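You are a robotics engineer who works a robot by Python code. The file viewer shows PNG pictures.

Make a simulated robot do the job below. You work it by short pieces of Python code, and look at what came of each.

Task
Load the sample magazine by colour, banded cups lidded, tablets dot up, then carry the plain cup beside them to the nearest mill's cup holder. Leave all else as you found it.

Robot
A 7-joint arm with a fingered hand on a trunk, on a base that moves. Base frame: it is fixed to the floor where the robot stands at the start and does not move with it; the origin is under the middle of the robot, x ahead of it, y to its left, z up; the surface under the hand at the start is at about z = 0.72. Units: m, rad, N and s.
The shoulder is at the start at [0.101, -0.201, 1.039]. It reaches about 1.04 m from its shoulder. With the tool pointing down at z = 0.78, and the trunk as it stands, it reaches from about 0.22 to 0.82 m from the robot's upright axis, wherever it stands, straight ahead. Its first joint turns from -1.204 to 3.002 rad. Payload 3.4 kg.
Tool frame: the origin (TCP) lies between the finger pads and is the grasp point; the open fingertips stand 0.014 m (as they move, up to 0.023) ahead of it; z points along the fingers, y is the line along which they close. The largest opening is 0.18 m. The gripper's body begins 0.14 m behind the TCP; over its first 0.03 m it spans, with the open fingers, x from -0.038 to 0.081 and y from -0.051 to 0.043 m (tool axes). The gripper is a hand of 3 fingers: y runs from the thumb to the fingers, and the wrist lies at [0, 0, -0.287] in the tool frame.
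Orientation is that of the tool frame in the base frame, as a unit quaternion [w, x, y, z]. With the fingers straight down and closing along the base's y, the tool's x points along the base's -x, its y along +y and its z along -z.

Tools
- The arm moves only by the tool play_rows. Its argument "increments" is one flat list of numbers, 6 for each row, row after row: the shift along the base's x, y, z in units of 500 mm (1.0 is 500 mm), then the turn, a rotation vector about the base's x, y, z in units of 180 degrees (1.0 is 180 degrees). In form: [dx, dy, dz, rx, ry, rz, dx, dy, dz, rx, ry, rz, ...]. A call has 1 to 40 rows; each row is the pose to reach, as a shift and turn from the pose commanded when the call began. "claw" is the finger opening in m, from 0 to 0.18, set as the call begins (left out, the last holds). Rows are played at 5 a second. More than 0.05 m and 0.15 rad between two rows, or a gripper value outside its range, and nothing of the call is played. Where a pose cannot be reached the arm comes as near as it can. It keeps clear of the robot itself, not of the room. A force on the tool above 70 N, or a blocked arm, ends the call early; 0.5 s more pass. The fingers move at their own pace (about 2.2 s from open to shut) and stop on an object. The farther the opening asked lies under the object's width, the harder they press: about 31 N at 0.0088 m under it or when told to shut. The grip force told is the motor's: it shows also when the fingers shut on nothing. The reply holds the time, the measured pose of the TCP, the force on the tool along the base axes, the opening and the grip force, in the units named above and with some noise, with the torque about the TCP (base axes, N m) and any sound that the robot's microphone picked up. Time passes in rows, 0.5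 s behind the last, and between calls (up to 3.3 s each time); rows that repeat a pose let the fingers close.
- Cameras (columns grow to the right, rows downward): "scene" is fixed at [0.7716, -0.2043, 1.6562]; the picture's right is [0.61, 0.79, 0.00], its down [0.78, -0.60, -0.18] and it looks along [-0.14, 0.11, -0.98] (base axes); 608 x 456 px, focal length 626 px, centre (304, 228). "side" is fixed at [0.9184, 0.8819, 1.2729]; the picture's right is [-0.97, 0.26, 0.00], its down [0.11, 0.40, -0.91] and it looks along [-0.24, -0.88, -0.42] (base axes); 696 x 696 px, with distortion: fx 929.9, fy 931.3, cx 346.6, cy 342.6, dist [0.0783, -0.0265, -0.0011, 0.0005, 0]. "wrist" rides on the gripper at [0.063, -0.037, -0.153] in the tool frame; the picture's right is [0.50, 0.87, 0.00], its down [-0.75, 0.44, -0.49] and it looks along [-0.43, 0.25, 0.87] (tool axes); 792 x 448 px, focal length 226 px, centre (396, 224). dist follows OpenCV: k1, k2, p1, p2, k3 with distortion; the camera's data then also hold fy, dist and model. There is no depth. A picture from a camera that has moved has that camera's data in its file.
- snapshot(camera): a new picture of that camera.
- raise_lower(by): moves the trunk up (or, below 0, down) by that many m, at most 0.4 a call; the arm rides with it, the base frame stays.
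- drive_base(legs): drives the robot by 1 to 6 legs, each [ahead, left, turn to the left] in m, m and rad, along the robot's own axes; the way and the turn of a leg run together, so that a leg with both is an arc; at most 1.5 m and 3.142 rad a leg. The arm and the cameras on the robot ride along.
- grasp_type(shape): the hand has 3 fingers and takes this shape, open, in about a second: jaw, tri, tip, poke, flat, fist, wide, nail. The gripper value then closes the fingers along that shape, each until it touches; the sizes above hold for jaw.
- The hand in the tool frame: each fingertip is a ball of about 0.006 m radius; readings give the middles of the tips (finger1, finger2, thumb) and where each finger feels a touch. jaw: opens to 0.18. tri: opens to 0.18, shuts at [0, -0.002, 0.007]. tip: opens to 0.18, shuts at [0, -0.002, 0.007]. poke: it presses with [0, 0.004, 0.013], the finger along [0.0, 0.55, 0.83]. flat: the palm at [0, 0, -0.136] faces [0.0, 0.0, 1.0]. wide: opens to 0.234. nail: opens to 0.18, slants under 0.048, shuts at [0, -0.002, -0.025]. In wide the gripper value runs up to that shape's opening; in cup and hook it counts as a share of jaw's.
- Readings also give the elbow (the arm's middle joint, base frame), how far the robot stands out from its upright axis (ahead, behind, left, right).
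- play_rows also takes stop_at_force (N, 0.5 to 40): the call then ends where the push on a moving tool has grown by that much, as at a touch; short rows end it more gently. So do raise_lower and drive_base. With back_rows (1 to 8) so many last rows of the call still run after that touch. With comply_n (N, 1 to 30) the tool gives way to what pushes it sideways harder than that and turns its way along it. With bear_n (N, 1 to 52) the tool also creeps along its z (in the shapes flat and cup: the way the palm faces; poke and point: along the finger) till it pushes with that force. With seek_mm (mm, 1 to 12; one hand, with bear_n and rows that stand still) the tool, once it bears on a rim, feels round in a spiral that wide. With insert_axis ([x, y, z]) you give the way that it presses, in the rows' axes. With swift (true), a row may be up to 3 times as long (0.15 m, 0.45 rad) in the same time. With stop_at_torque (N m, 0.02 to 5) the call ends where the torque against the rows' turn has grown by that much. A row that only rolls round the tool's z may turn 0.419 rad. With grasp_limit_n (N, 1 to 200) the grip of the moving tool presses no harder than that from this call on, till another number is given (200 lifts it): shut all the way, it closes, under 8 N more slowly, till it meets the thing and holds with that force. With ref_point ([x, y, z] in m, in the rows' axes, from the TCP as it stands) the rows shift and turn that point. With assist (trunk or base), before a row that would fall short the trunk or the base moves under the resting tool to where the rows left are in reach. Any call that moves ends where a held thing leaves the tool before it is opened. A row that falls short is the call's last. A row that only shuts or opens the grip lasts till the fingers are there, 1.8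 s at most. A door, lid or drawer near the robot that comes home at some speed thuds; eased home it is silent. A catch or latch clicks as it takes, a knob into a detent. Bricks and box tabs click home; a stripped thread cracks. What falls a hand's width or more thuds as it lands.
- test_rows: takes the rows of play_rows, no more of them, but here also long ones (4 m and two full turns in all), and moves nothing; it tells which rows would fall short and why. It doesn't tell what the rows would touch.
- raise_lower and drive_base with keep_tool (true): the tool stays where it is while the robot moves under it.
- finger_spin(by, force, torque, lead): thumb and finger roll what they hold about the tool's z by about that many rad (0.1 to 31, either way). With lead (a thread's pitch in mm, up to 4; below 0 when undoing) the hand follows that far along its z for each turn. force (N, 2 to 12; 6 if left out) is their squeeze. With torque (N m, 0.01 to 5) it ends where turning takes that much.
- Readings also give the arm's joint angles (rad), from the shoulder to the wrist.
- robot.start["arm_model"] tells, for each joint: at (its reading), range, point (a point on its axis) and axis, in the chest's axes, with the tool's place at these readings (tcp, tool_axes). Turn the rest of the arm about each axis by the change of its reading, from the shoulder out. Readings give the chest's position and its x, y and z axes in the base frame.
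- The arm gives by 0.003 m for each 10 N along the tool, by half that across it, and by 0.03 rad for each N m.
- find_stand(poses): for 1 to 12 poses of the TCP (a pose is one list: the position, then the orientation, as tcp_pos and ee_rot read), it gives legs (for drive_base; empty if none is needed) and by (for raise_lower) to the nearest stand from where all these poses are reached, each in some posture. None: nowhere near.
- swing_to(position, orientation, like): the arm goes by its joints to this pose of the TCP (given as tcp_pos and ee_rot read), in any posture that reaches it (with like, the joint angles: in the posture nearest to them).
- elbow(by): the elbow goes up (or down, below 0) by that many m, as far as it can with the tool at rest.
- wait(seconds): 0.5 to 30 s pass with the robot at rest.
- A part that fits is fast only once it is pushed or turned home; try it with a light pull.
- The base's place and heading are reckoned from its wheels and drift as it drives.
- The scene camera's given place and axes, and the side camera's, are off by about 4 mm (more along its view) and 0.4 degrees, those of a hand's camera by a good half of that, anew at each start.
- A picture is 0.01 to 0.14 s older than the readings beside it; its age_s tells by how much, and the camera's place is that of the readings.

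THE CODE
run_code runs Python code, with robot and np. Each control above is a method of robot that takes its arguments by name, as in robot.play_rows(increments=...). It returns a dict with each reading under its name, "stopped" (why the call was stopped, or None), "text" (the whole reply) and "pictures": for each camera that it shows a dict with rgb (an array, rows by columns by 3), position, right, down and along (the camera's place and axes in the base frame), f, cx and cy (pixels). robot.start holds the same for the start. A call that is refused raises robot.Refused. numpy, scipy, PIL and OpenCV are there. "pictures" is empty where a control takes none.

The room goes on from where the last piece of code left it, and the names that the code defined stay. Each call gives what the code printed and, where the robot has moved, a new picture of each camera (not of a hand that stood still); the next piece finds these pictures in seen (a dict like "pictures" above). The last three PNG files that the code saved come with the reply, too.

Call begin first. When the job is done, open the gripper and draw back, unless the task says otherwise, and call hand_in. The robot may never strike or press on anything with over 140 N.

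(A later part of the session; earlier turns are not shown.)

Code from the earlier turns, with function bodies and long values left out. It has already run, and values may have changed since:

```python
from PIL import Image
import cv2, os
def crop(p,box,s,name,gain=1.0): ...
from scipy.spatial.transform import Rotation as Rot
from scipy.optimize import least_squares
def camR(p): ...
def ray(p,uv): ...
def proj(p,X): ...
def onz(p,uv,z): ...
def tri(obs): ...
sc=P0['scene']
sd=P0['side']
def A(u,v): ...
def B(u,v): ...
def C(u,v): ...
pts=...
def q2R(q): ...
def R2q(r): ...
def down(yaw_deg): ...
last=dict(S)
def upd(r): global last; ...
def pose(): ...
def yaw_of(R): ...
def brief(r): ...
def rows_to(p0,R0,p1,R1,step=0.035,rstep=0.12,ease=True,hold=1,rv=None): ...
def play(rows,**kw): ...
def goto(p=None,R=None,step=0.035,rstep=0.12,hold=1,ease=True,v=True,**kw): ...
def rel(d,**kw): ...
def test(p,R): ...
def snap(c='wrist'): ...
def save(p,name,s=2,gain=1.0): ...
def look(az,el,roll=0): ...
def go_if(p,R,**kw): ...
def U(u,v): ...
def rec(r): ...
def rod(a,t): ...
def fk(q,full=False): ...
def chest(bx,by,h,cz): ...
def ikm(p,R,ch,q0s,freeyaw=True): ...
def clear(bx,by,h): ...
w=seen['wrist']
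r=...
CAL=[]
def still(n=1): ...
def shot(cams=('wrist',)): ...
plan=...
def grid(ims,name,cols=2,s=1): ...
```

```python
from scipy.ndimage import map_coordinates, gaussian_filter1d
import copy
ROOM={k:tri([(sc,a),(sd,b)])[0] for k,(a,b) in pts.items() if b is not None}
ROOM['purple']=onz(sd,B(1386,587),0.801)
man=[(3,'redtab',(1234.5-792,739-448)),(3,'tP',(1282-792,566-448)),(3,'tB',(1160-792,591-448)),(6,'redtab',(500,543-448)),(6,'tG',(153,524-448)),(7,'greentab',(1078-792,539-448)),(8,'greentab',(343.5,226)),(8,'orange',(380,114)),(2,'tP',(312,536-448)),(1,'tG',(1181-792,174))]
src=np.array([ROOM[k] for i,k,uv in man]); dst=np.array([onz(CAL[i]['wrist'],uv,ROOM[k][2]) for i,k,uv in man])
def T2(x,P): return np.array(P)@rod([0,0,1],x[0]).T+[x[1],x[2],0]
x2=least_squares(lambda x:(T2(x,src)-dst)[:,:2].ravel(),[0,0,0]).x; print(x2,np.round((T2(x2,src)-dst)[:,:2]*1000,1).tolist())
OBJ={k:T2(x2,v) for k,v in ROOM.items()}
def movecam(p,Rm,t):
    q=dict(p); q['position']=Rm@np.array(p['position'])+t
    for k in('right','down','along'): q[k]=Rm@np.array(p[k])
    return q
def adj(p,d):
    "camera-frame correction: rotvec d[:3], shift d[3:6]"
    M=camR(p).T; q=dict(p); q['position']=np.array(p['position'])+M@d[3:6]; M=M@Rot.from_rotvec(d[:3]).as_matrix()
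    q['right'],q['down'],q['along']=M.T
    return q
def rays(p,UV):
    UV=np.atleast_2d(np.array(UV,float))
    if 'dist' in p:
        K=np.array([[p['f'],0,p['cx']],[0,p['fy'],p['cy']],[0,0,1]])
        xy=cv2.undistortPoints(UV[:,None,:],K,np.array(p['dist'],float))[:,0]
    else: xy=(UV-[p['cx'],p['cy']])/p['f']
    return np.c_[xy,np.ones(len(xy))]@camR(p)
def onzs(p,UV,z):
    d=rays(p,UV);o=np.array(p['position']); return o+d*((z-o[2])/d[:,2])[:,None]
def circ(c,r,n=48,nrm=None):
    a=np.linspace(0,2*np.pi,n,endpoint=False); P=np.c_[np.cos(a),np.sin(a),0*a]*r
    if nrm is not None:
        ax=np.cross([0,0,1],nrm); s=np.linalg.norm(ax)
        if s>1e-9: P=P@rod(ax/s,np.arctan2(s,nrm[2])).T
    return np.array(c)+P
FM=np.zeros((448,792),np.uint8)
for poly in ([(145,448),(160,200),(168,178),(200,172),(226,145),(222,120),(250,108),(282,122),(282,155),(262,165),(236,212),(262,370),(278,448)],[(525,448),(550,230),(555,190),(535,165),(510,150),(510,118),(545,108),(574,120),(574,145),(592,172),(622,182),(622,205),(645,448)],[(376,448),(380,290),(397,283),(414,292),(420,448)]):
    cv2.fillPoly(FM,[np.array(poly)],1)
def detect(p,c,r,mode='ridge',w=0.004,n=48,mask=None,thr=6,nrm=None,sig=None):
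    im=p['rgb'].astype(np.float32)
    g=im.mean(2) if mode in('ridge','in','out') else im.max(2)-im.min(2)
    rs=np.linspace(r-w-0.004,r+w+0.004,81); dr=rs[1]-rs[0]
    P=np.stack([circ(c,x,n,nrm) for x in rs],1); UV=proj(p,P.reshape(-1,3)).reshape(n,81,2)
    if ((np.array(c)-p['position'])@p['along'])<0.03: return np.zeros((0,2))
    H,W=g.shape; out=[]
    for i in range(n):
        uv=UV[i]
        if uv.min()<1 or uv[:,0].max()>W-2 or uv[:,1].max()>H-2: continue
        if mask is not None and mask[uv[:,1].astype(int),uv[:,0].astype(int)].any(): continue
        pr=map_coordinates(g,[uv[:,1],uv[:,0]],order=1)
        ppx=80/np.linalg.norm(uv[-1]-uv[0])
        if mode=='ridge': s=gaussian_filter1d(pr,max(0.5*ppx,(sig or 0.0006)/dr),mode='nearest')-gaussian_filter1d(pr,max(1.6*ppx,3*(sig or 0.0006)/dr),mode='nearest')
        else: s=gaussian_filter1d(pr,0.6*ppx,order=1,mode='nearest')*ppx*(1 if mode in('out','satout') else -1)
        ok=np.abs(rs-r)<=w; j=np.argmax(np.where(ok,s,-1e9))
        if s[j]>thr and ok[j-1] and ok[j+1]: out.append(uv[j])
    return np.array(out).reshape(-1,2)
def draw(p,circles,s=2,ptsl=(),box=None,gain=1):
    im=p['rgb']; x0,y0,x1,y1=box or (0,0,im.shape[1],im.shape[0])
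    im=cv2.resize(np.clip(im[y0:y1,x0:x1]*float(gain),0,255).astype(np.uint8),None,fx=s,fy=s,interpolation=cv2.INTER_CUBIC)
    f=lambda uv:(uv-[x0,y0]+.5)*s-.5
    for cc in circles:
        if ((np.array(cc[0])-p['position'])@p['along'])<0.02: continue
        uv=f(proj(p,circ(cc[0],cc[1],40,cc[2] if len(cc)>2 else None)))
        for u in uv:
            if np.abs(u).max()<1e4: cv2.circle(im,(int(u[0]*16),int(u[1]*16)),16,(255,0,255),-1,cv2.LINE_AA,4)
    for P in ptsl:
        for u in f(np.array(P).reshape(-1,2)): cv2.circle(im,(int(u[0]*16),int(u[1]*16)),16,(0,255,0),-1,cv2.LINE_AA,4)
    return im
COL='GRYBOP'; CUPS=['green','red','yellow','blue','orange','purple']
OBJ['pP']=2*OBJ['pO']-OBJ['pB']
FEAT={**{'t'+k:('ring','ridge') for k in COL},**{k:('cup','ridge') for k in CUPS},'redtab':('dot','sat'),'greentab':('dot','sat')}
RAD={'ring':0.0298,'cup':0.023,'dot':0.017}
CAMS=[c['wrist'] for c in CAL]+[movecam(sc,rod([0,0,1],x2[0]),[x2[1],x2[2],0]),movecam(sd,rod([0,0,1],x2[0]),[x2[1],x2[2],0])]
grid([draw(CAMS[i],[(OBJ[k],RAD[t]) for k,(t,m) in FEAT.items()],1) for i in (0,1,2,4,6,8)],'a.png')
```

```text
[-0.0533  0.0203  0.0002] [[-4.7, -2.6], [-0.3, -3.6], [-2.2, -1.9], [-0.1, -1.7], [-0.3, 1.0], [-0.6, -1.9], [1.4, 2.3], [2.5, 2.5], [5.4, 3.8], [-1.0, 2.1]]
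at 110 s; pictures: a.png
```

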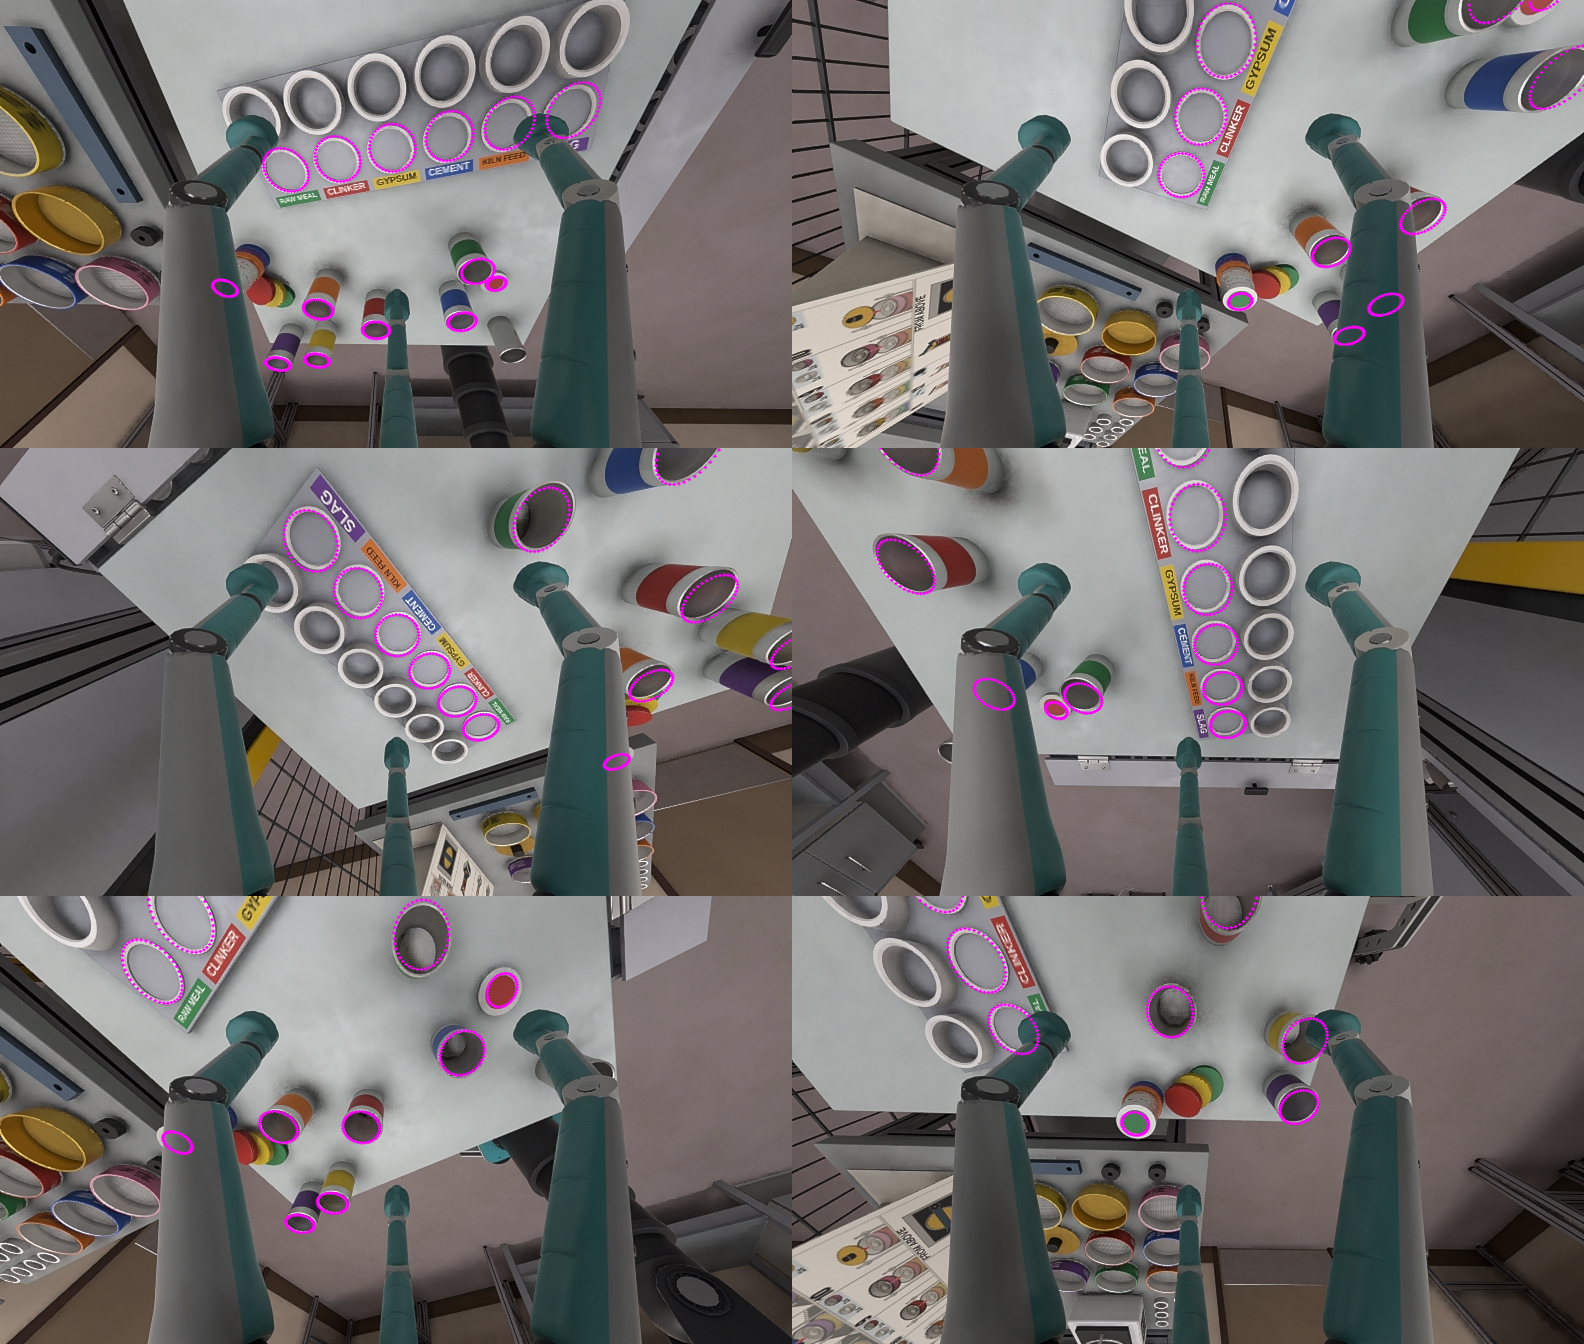

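```python
names=list(FEAT); NW=len(CAL)
ZK={k:('ring' if FEAT[k][0]=='ring' else 'cup' if FEAT[k][0]=='cup' else k) for k in names}; ZN=['ring','cup','redtab','greentab']; RN=['ring','cup','dot']
def unpack(x):
    mount=x[:6]; dv=x[6:6+6*(NW+2)].reshape(-1,6); i=6+6*(NW+2)
    xy=x[i:i+2*len(names)].reshape(-1,2); i+=2*len(names); z=dict(zip(ZN,x[i:i+4])); r=dict(zip(RN,x[i+4:i+7]))
    cams=[adj(CAMS[j],dv[j]+(mount if j<NW else 0)) for j in range(NW+2)]
    return mount,dv,cams,{k:np.r_[xy[j],z[ZK[k]]] for j,k in enumerate(names)},r
x=np.r_[np.zeros(6+6*(NW+2)),np.ravel([OBJ[k][:2] for k in names]),0.741,0.801,0.7386,0.8027,0.0298,0.023,0.017]
def cres(p,UV,c,r):
    X=onzs(p,UV,c[2]); d=X-c; d/=np.linalg.norm(d,axis=1)[:,None]
    u0=proj(p,c+d*r); u1=proj(p,c+d*r+np.c_[-d[:,1],d[:,0],0*d[:,0]]*1e-3); t=u1-u0; t/=np.linalg.norm(t,axis=1)[:,None]
    e=UV-u0; return e[:,0]*t[:,1]-e[:,1]*t[:,0]
for it,wd in enumerate((0.005,0.003,0.002)):
    mount,dv,cams,O,r=unpack(x); DET=[]
    for j,p in enumerate(cams):
        for k in names:
            d=detect(p,O[k],r[FEAT[k][0]],FEAT[k][1],wd,32,FM if j<NW else None,thr=5)
            if len(d)>=14: DET.append((j,k,d))
    def f(x):
        mount,dv,cams,O,r=unpack(x)
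        e=[cres(cams[j],d,O[k],r[FEAT[k][0]]) for j,k,d in DET]
        e=np.concatenate(e)/0.5; e=np.sign(e)*np.sqrt(np.log1p(e*e))*0.5
        return np.r_[e,mount/np.r_[[.005]*3,[.003]*3],(dv[:NW]/np.r_[[.002]*3,[.0007]*3]).ravel(),(dv[NW:]/0.02).ravel()]
    s=least_squares(f,x,x_scale=0.001,max_nfev=15); x=s.x
    mount,dv,cams,O,r=unpack(x)
    e=np.concatenate([cres(cams[j],d,O[k],r[FEAT[k][0]]) for j,k,d in DET]); print(len(e),np.median(np.abs(e)),mount,r)
print(dv); 
for k in names: print(k,O[k],O[k]-OBJ[k])
MOUNT=mount.copy(); SCN=cams[NW]; SID=cams[NW+1]
grid([draw(cams[i],[(O[k],r[t]) for k,(t,m) in FEAT.items()],1) for i in (0,1,2,4,6,8)],'a.png')
```

```text
2435 0.15116259474810784 [-0.0014  0.0025  0.0039  0.0001  0.0013  0.0005] {'ring': np.float64(0.029099297218881746), 'cup': np.float64(0.024792200215819765), 'dot': np.float64(0.01691257212315002)}
3070 0.1490471687606318 [-0.0017  0.0023  0.0041  0.0002  0.0012  0.0005] {'ring': np.float64(0.02910943017157315), 'cup': np.float64(0.024816056694596526), 'dot': np.float64(0.016937625430805747)}
2980 0.13671656950510488 [-0.0017  0.0023  0.0041  0.0002  0.0012  0.0005] {'ring': np.float64(0.02911446580223459), 'cup': np.float64(0.02478942945945468), 'dot': np.float64(0.016940951068192128)}
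[[ 0.0011 -0.0012  0.0008  0.0003 -0.0017  0.0001]
 [ 0.0005 -0.0002  0.0005 -0.0003  0.0001 -0.0004]
 [-0.0003 -0.001  -0.0005  0.0005  0.      0.0002]
 [ 0.0001 -0.0005 -0.0004 -0.0001  0.0001 -0.0003]
 [-0.0013 -0.0001  0.0006 -0.0007 -0.     -0.0002]
 [-0.0006  0.0004 -0.0002  0.0002  0.0006  0.    ]
 [ 0.0011  0.0003  0.0002 -0.0007  0.0005  0.0008]
 [-0.0004  0.0017 -0.001   0.0008  0.0002  0.0006]
 [-0.0005  0.001   0.0008  0.0001  0.0003 -0.0007]
 [ 0.0055  0.0019  0.0012 -0.0027  0.0025  0.0013]
 [-0.0054  0.0094  0.0065 -0.0082 -0.0028 -0.002 ]]
tG [ 0.7135 -0.0276  0.738 ] [-0.0016  0.001  -0.0026]
tR [ 0.7274 -0.1002  0.738 ] [-0.0023  0.0008 -0.0029]
tY [ 0.7414 -0.1728  0.738 ] [-0.0024  0.0012 -0.0027]
tB [ 0.7555 -0.2454  0.738 ] [-0.0026  0.001  -0.0029]
tO [ 0.7694 -0.318   0.738 ] [-0.0034  0.0007 -0.003 ]
tP [ 0.7835 -0.3908  0.738 ] [-0.0036  0.0008 -0.0031]
green [ 0.5818 -0.2929  0.7957] [-0.0052  0.0018 -0.0044]
red [ 0.4521 -0.1425  0.7957] [-0.0045  0.0017 -0.0056]
yellow [ 0.36   -0.0253  0.7957] [-0.0051  0.002  -0.0056]
blue [ 0.4734 -0.2865  0.7957] [-0.0055  0.0011 -0.0057]
orange [ 0.5052 -0.0527  0.7957] [-0.003   0.0016 -0.005 ]
purple [0.3489 0.0532 0.7957] [-0.0032  0.0023 -0.0053]
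redtab [ 0.4974 -0.3624  0.7328] [-0.0048  0.0008 -0.0058]
greentab [0.5553 0.0758 0.7992] [-0.0019  0.0015 -0.0036]
at 110 s; pictures: a.png
```

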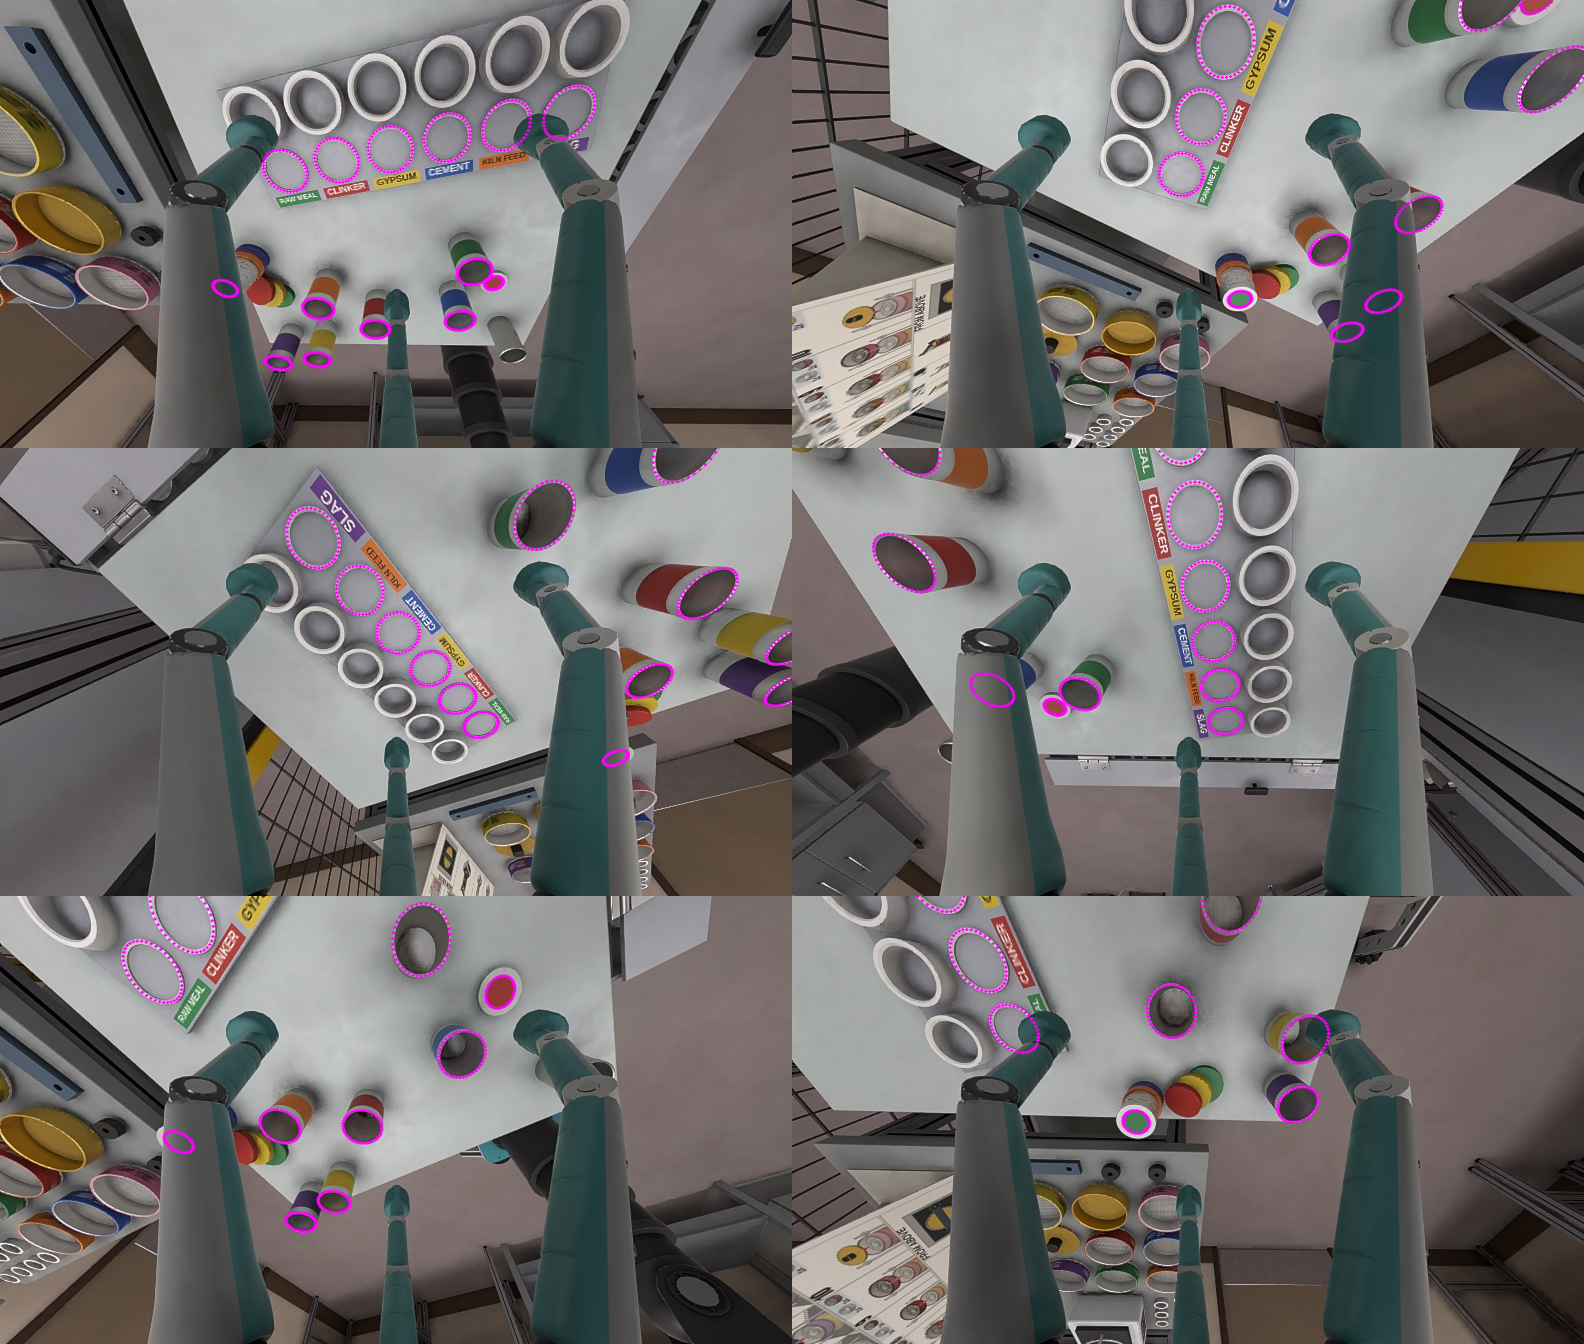

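```python
WC=cams[:NW]; OBJ.update(O)
def W(p): return adj(p,MOUNT)
def fitcirc(views,c,r,mode,ws=(0.004,0.002),freez=True,freer=True,thr=5,sig=None,n=40,minn=10,v=True):
    c=np.array(c,float)
    for wd in ws:
        D=[(p,detect(p,c,r,mode,wd,n,m,thr,sig=sig)) for p,m in views]; D=[(p,d) for p,d in D if len(d)>=minn]
        if not D: print('no detection'); return None
        def f(x):
            return np.concatenate([cres(p,d,np.r_[x[:2],x[2] if freez else c[2]],x[3] if freer else r) for p,d in D]+[(x[2:]-[c[2],r])*10])
        s=least_squares(f,np.r_[c,r],loss='cauchy',f_scale=0.4,x_scale=1e-3); c=np.r_[s.x[:2],s.x[2] if freez else c[2]]; r=s.x[3] if freer else r
    if v: print(c,round(r,4),len(s.fun),np.round(np.median(np.abs(s.fun)),2))
    return c,r
ALLV=[(p,FM) for p in WC]+[(SCN,None),(SID,None)]
for k in COL:
    c0=OBJ['p'+k]+[-0.002,0.001,-0.003]
    c,r_=fitcirc(ALLV,c0,0.0295,'ridge',sig=0.002); OBJ['p'+k]=c; print('    ',c-OBJ['t'+k])
fitcirc(ALLV,OBJ['pB'],0.0325,'in',ws=(0.002,0.0015)); fitcirc(ALLV,OBJ['pB'],0.0265,'out',ws=(0.002,0.0015))
fitcirc(ALLV,OBJ['tB'],0.0305,'in',ws=(0.002,0.0015)); fitcirc(ALLV,OBJ['tB'],0.0275,'out',ws=(0.002,0.0015))
fitcirc(ALLV,OBJ['greentab'],0.0255,'in',ws=(0.002,0.0015))
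OBJ['plain']=fitcirc(ALLV,OBJ['plain']+[-0.005,0.001,-0.005],0.0248,'ridge')[0]
def zoom(p,X,half,s,gain=1,circles=()):
    u,v=proj(p,X)[0]; H,W_=p['rgb'].shape[:2]; x0=int(np.clip(u-half,0,W_-2*half)); y0=int(np.clip(v-half,0,H-2*half))
    return draw(p,circles,s,box=(x0,y0,x0+2*half,y0+2*half),gain=gain)
X=[0.52,0.07,0.755]
grid([zoom(WC[7],X,75,5),zoom(WC[8],X,75,5),zoom(WC[1],X,50,7.5),zoom(SID,X,75,5)],'a.png')
grid([zoom(WC[0],OBJ['pY'],75,5),zoom(WC[2],OBJ['green']-[0,0,0.03],75,5),zoom(WC[1],OBJ['blue']-[0,0,0.03],75,5),zoom(WC[2],OBJ['red']-[0,0,0.03],75,5)],'b.png')
```

```text
[ 0.7819 -0.0143  0.7561] 0.0291 283 0.13
     [0.0684 0.0133 0.0181]
[ 0.7958 -0.0869  0.7561] 0.0291 306 0.14
     [0.0684 0.0134 0.0181]
[ 0.8098 -0.1595  0.7561] 0.0291 306 0.14
     [0.0684 0.0133 0.018 ]
[ 0.8239 -0.2321  0.7562] 0.0291 282 0.13
     [0.0684 0.0133 0.0181]
[ 0.8378 -0.3048  0.7561] 0.0291 271 0.13
     [0.0684 0.0132 0.0181]
[ 0.8517 -0.3772  0.7562] 0.029 196 0.12
     [0.0683 0.0135 0.0182]
[ 0.824  -0.2322  0.7566] 0.0319 282 0.14
[ 0.824  -0.2322  0.7548] 0.0256 272 0.16
[ 0.7554 -0.2454  0.7383] 0.0307 265 0.1
[ 0.7551 -0.2453  0.7373] 0.027 254 0.17
[0.5552 0.0761 0.7989] 0.0254 217 0.15
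[ 0.3701 -0.4023  0.796 ] 0.0249 201 0.2
at 110 s; pictures: a.png, b.png
```

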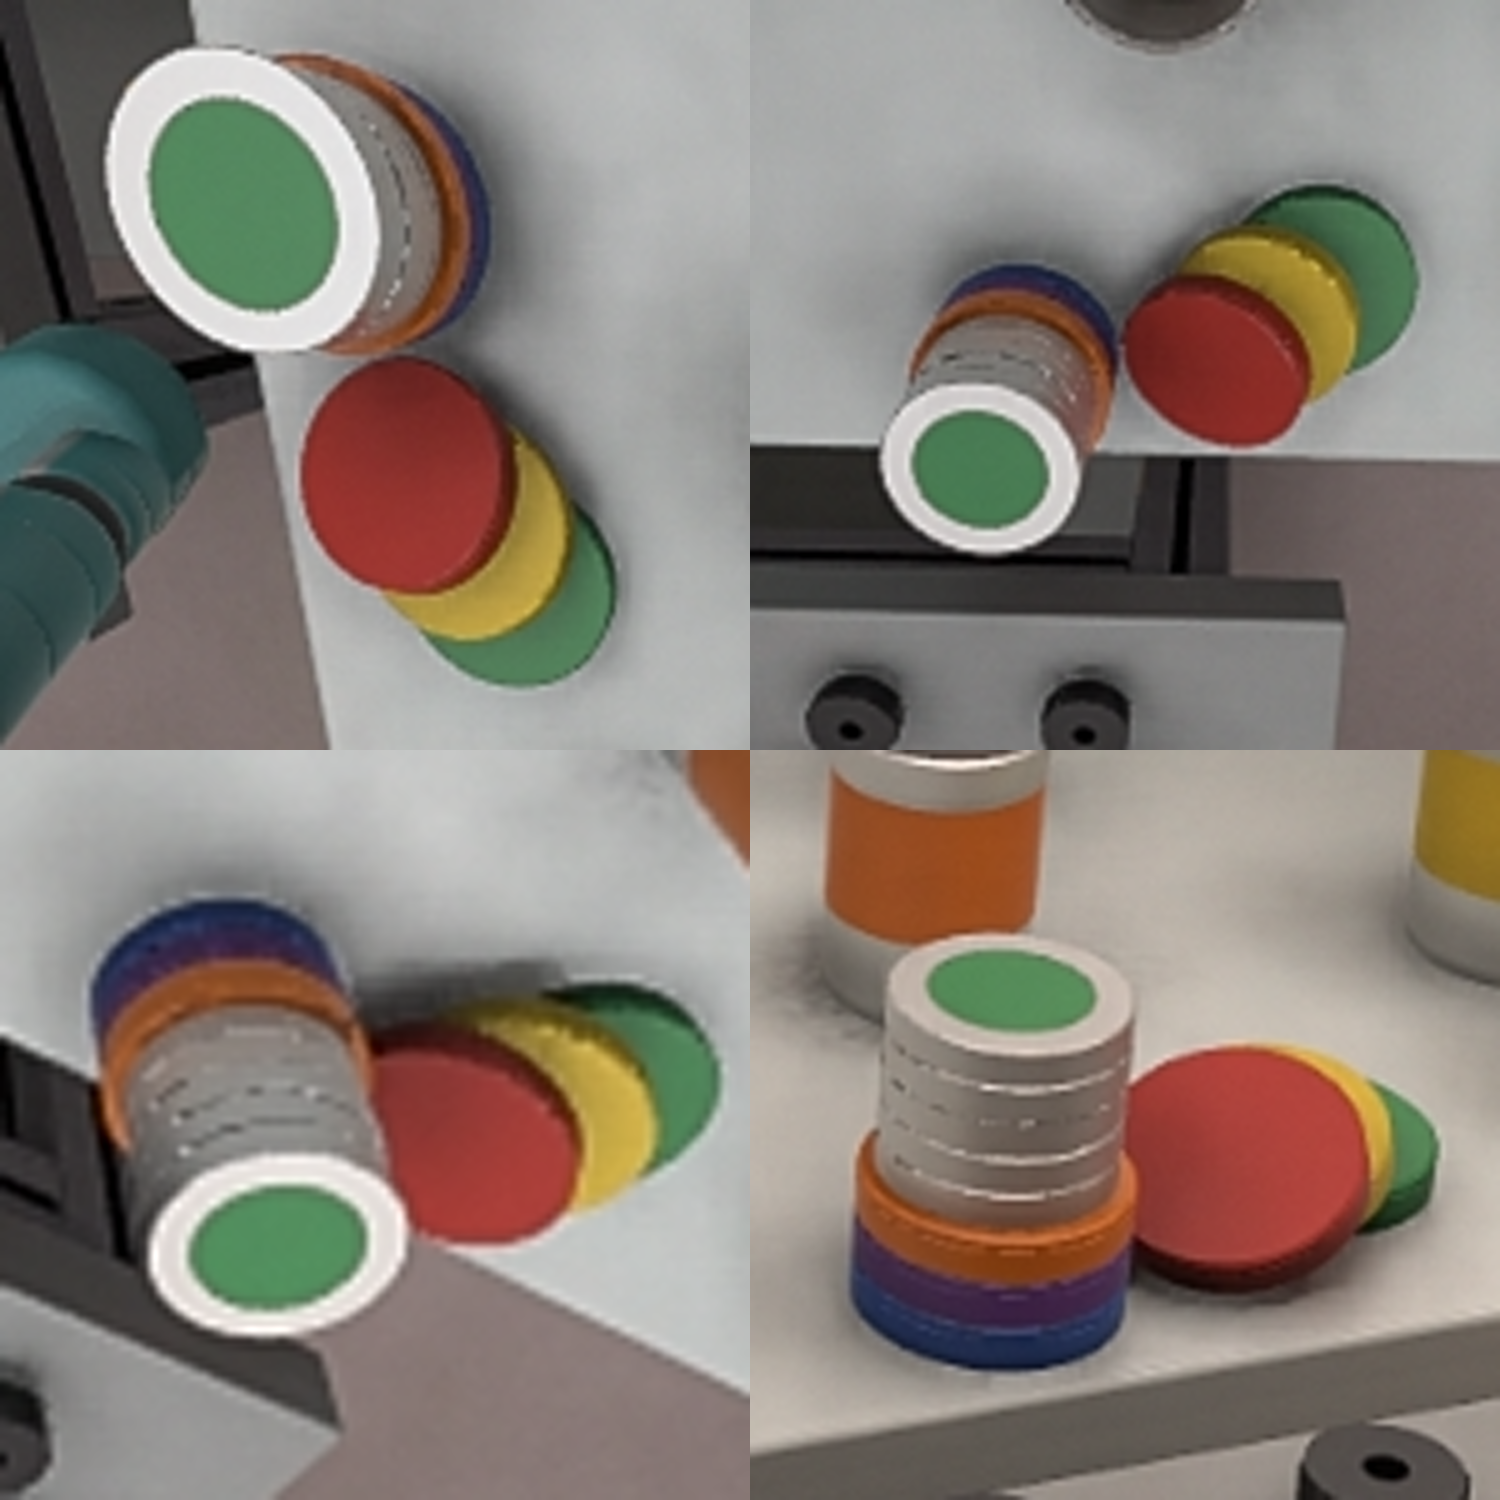

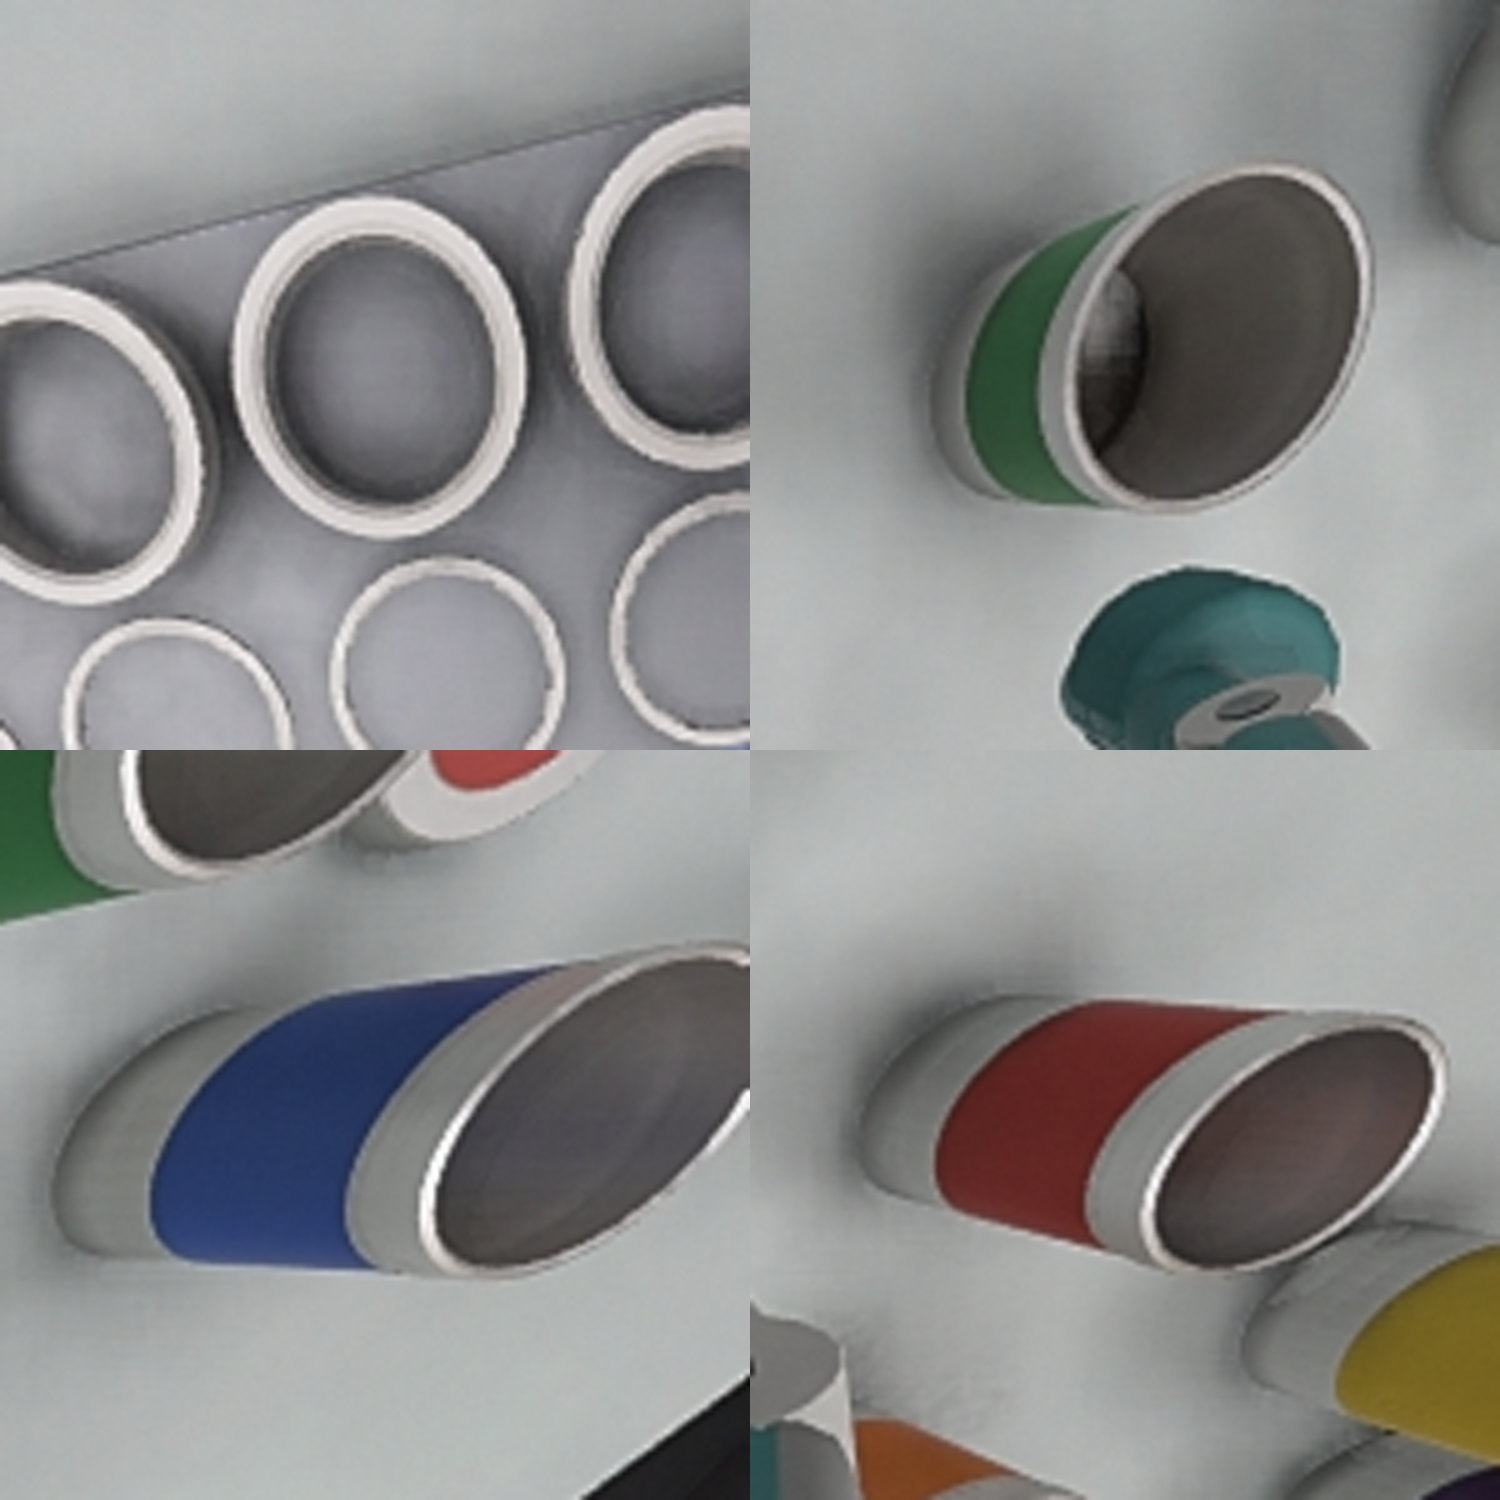

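```python
pp=np.array([0.62,0.0,0.92]); los=pp-SID['position']; los/=np.linalg.norm(los)
zt=np.array([0,0,-1.]); zt-=los*(zt@los); zt/=np.linalg.norm(zt)
xt=los; yt=np.cross(zt,xt)
Rp=Rot.from_matrix(np.c_[xt,yt,zt]); print(np.degrees(np.arctan2(-xt[1],-xt[0])))
def FIX(p,ref):
    q=dict(ref); q['rgb']=p['rgb']; return q
ims=[];ims2=[]
if go_if(pp,Rp,claw=0.06):
    for sh,g in (('tip',0.051),('nail',0.051),('nail',0.04),('tip',0.02)):
        if last['shape']!=sh: upd(robot.grasp_type(shape=sh))
        goto(claw=g,hold=3); print(sh,last['fingertips'])
        s_=FIX(snap('side'),SID); w=W(snap())
        p,R=pose(); tips=p+R.apply(last['fingertips'])
        u,v=proj(s_,p)[0]; 
        ims.append(draw(s_,[(t,0.006,-los) for t in tips],7,box=(int(u-55),int(v-70),int(u+55),int(v+30)),gain=1.3))
        ims2.append(draw(w,[(t,0.006,(w['position']-t)/np.linalg.norm(w['position']-t)) for t in tips],3,box=(270,130,520,300)))
grid(ims,'a.png'); grid(ims2,'b.png')
```

```text
65.83540258998171
t=112.3 stopped=None tcp_pos=[0.6216, -0.0001, 0.9214] force=[-0.1, 0.4, 0.5] finger_gap=0.0583 gripper_force=0.1 zdir=[ 0.151  0.335 -0.93 ] yaw=65.4
t=116.0 stopped=None tcp_pos=[0.6215, 0.0002, 0.9214] force=[-0.5, 0.4, -0.3] mean force=[0.06, -0.01, 0.08] finger_gap=0.051 gripper_force=0.0 zdir=[ 0.151  0.335 -0.93 ] yaw=65.4
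tip [[0.0278, 0.0151, 0.0078], [-0.0285, 0.0161, 0.0078], [0.0002, -0.0323, 0.0076]]
t=120.1 stopped=None tcp_pos=[0.6215, 0.0002, 0.9213] force=[0.2, -0.9, -0.1] mean force=[0.05, 0.02, -0.01] finger_gap=0.0508 gripper_force=0.0 zdir=[ 0.151  0.335 -0.93 ] yaw=65.4
nail [[0.0274, 0.0163, -0.021], [-0.0282, 0.0159, -0.0212], [0.0, -0.0319, -0.0214]]
t=121.3 stopped=None tcp_pos=[0.6215, 0.0002, 0.9214] force=[-0.2, -0.5, 0.3] mean force=[-0.1, 0.06, -0.26] finger_gap=0.0403 gripper_force=0.1 zdir=[ 0.151  0.335 -0.93 ] yaw=65.4
nail [[0.0227, 0.0128, -0.0247], [-0.0227, 0.013, -0.0252], [0.0001, -0.0277, -0.0259]]
t=125.4 stopped=None tcp_pos=[0.6215, 0.0002, 0.9214] force=[1.0, 0.1, -0.3] mean force=[0.13, 0.11, 0.02] finger_gap=0.0201 gripper_force=0.1 zdir=[ 0.151  0.335 -0.93 ] yaw=65.4
tip [[0.0143, 0.0079, 0.007], [-0.0132, 0.0079, 0.0077], [0.0001, -0.0166, 0.0071]]
at 125 s; pictures: scene, wrist, side, a.png, b.png
```

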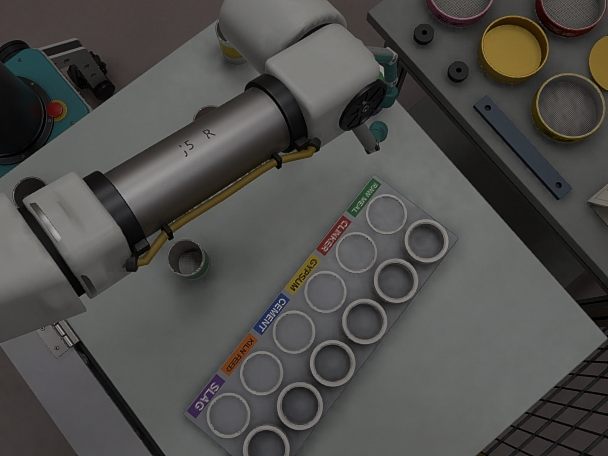

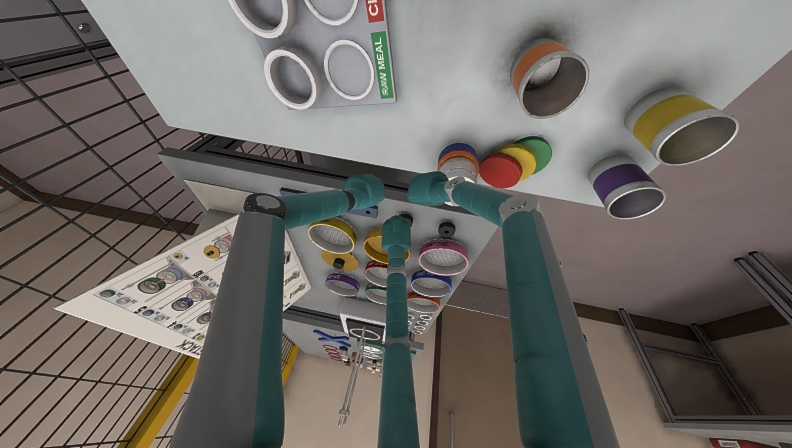

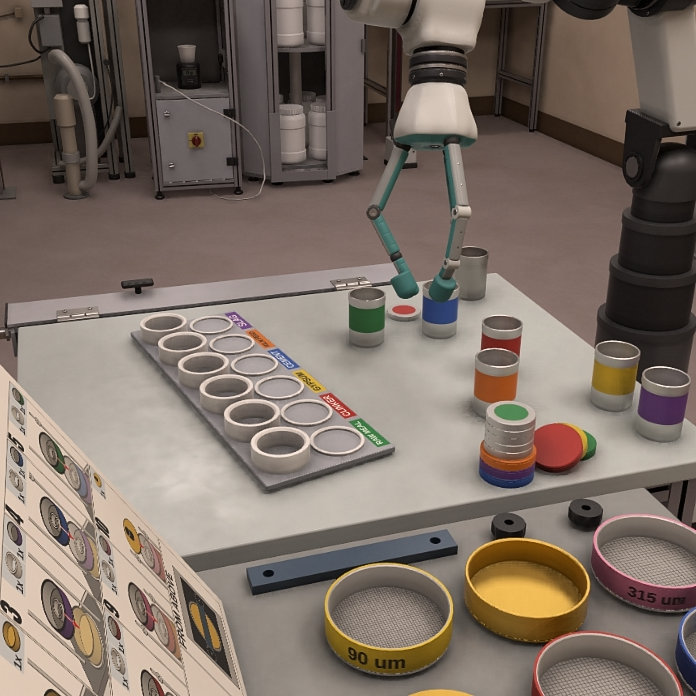

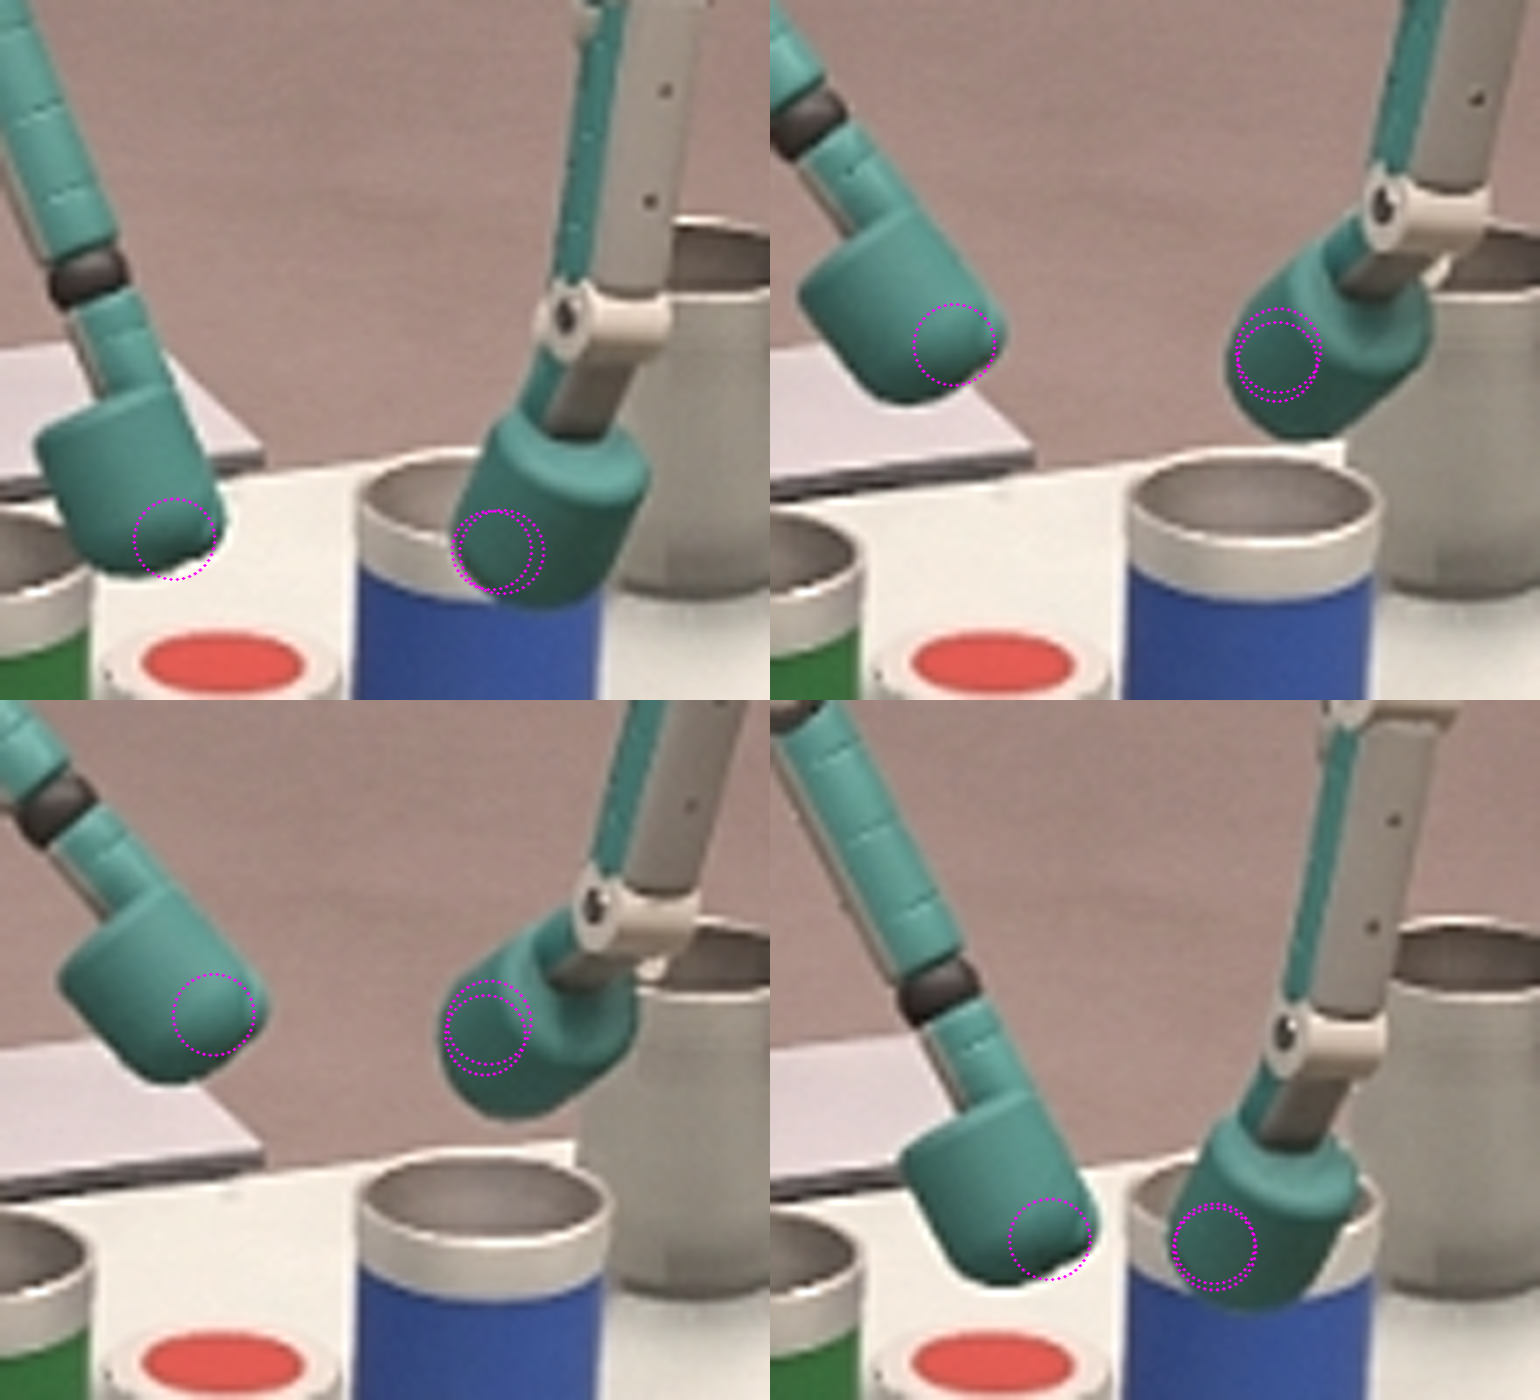

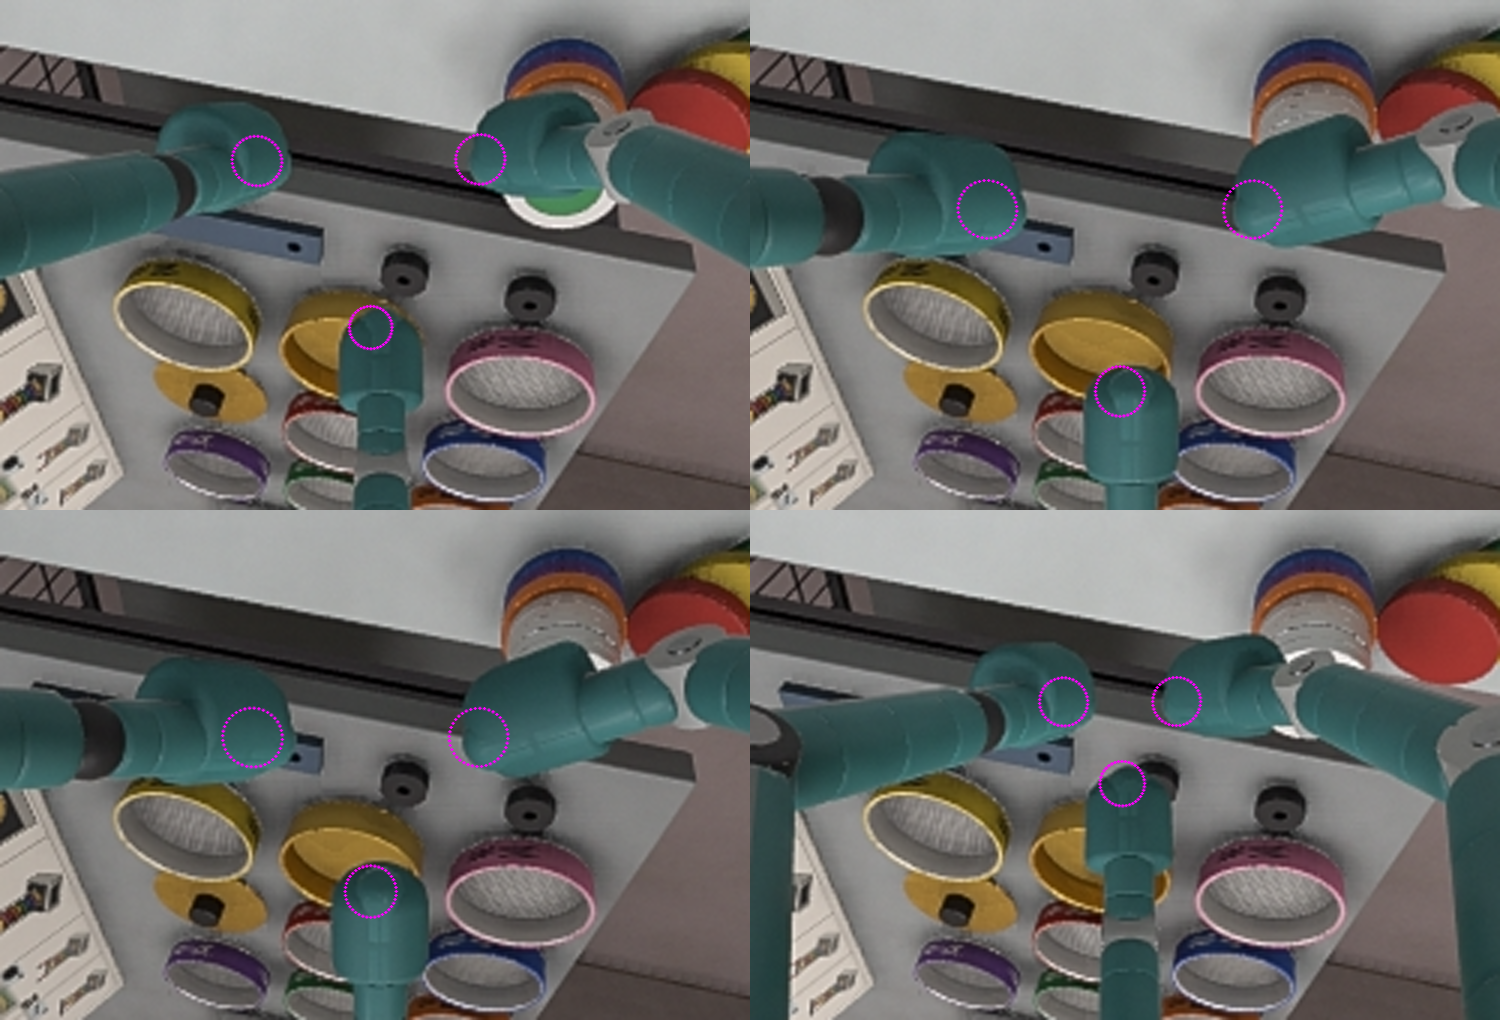

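```python
for c in CAL:
    R=q2R(c['last']['ee_rot']); p=np.array(c['last']['tcp_pos']); w=c['wrist']
    print(R.inv().apply(w['position']-p), (R.inv().as_matrix()@camR(w).T)[:,2], p)
for i in range(4):
    still(); w=snap(); p,R=pose(); print(R.inv().apply(w['position']-p),p,w['position'],last['ee_rot'])
print(CAL[0]['r'])
```

```text
[ 0.0627 -0.0372 -0.1525] [-0.4254  0.2472  0.8707] [ 0.7315 -0.18    0.8923]
[ 0.0622 -0.036  -0.1524] [-0.4291  0.247   0.8689] [ 0.7172 -0.0512  0.8812]
[ 0.0631 -0.0354 -0.1524] [-0.426   0.2462  0.8706] [ 0.7411 -0.2795  0.8824]
[ 0.0606 -0.0376 -0.1522] [-0.4249  0.2459  0.8712] [ 0.7386 -0.2806  0.8778]
[ 0.0639 -0.0371 -0.1531] [-0.4245  0.249   0.8705] [ 0.7196 -0.1993  0.8795]
[ 0.0642 -0.0382 -0.1517] [-0.4269  0.244   0.8707] [ 0.5221 -0.2802  0.8918]
[ 0.0632 -0.0372 -0.152 ] [-0.4273  0.248   0.8694] [ 0.4986 -0.2199  0.8903]
[ 0.062  -0.0381 -0.1532] [-0.4265  0.2459  0.8704] [ 0.4808 -0.03    0.8975]
[ 0.0629 -0.036  -0.1524] [-0.4274  0.243   0.8708] [0.4892 0.0008 0.9001]
[ 0.0644 -0.0361 -0.1519] [0.6215 0.0002 0.9214] [ 0.6065 -0.1202  1.0389] [0.157, -0.531, 0.826, 0.102]
[ 0.0644 -0.0361 -0.1519] [0.6215 0.0002 0.9214] [ 0.6065 -0.1202  1.0389] [0.157, -0.531, 0.826, 0.102]
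[ 0.0644 -0.0361 -0.1519] [0.6215 0.0002 0.9214] [ 0.6065 -0.1202  1.0389] [0.157, -0.531, 0.826, 0.102]
[ 0.0644 -0.0361 -0.1519] [0.6215 0.0002 0.9214] [ 0.6065 -0.1202  1.0389] [0.157, -0.531, 0.826, 0.102]
{'stopped': None, 'text': 'taken', 'taken': ''}
at 127 s; pictures: scene, wrist, side
```

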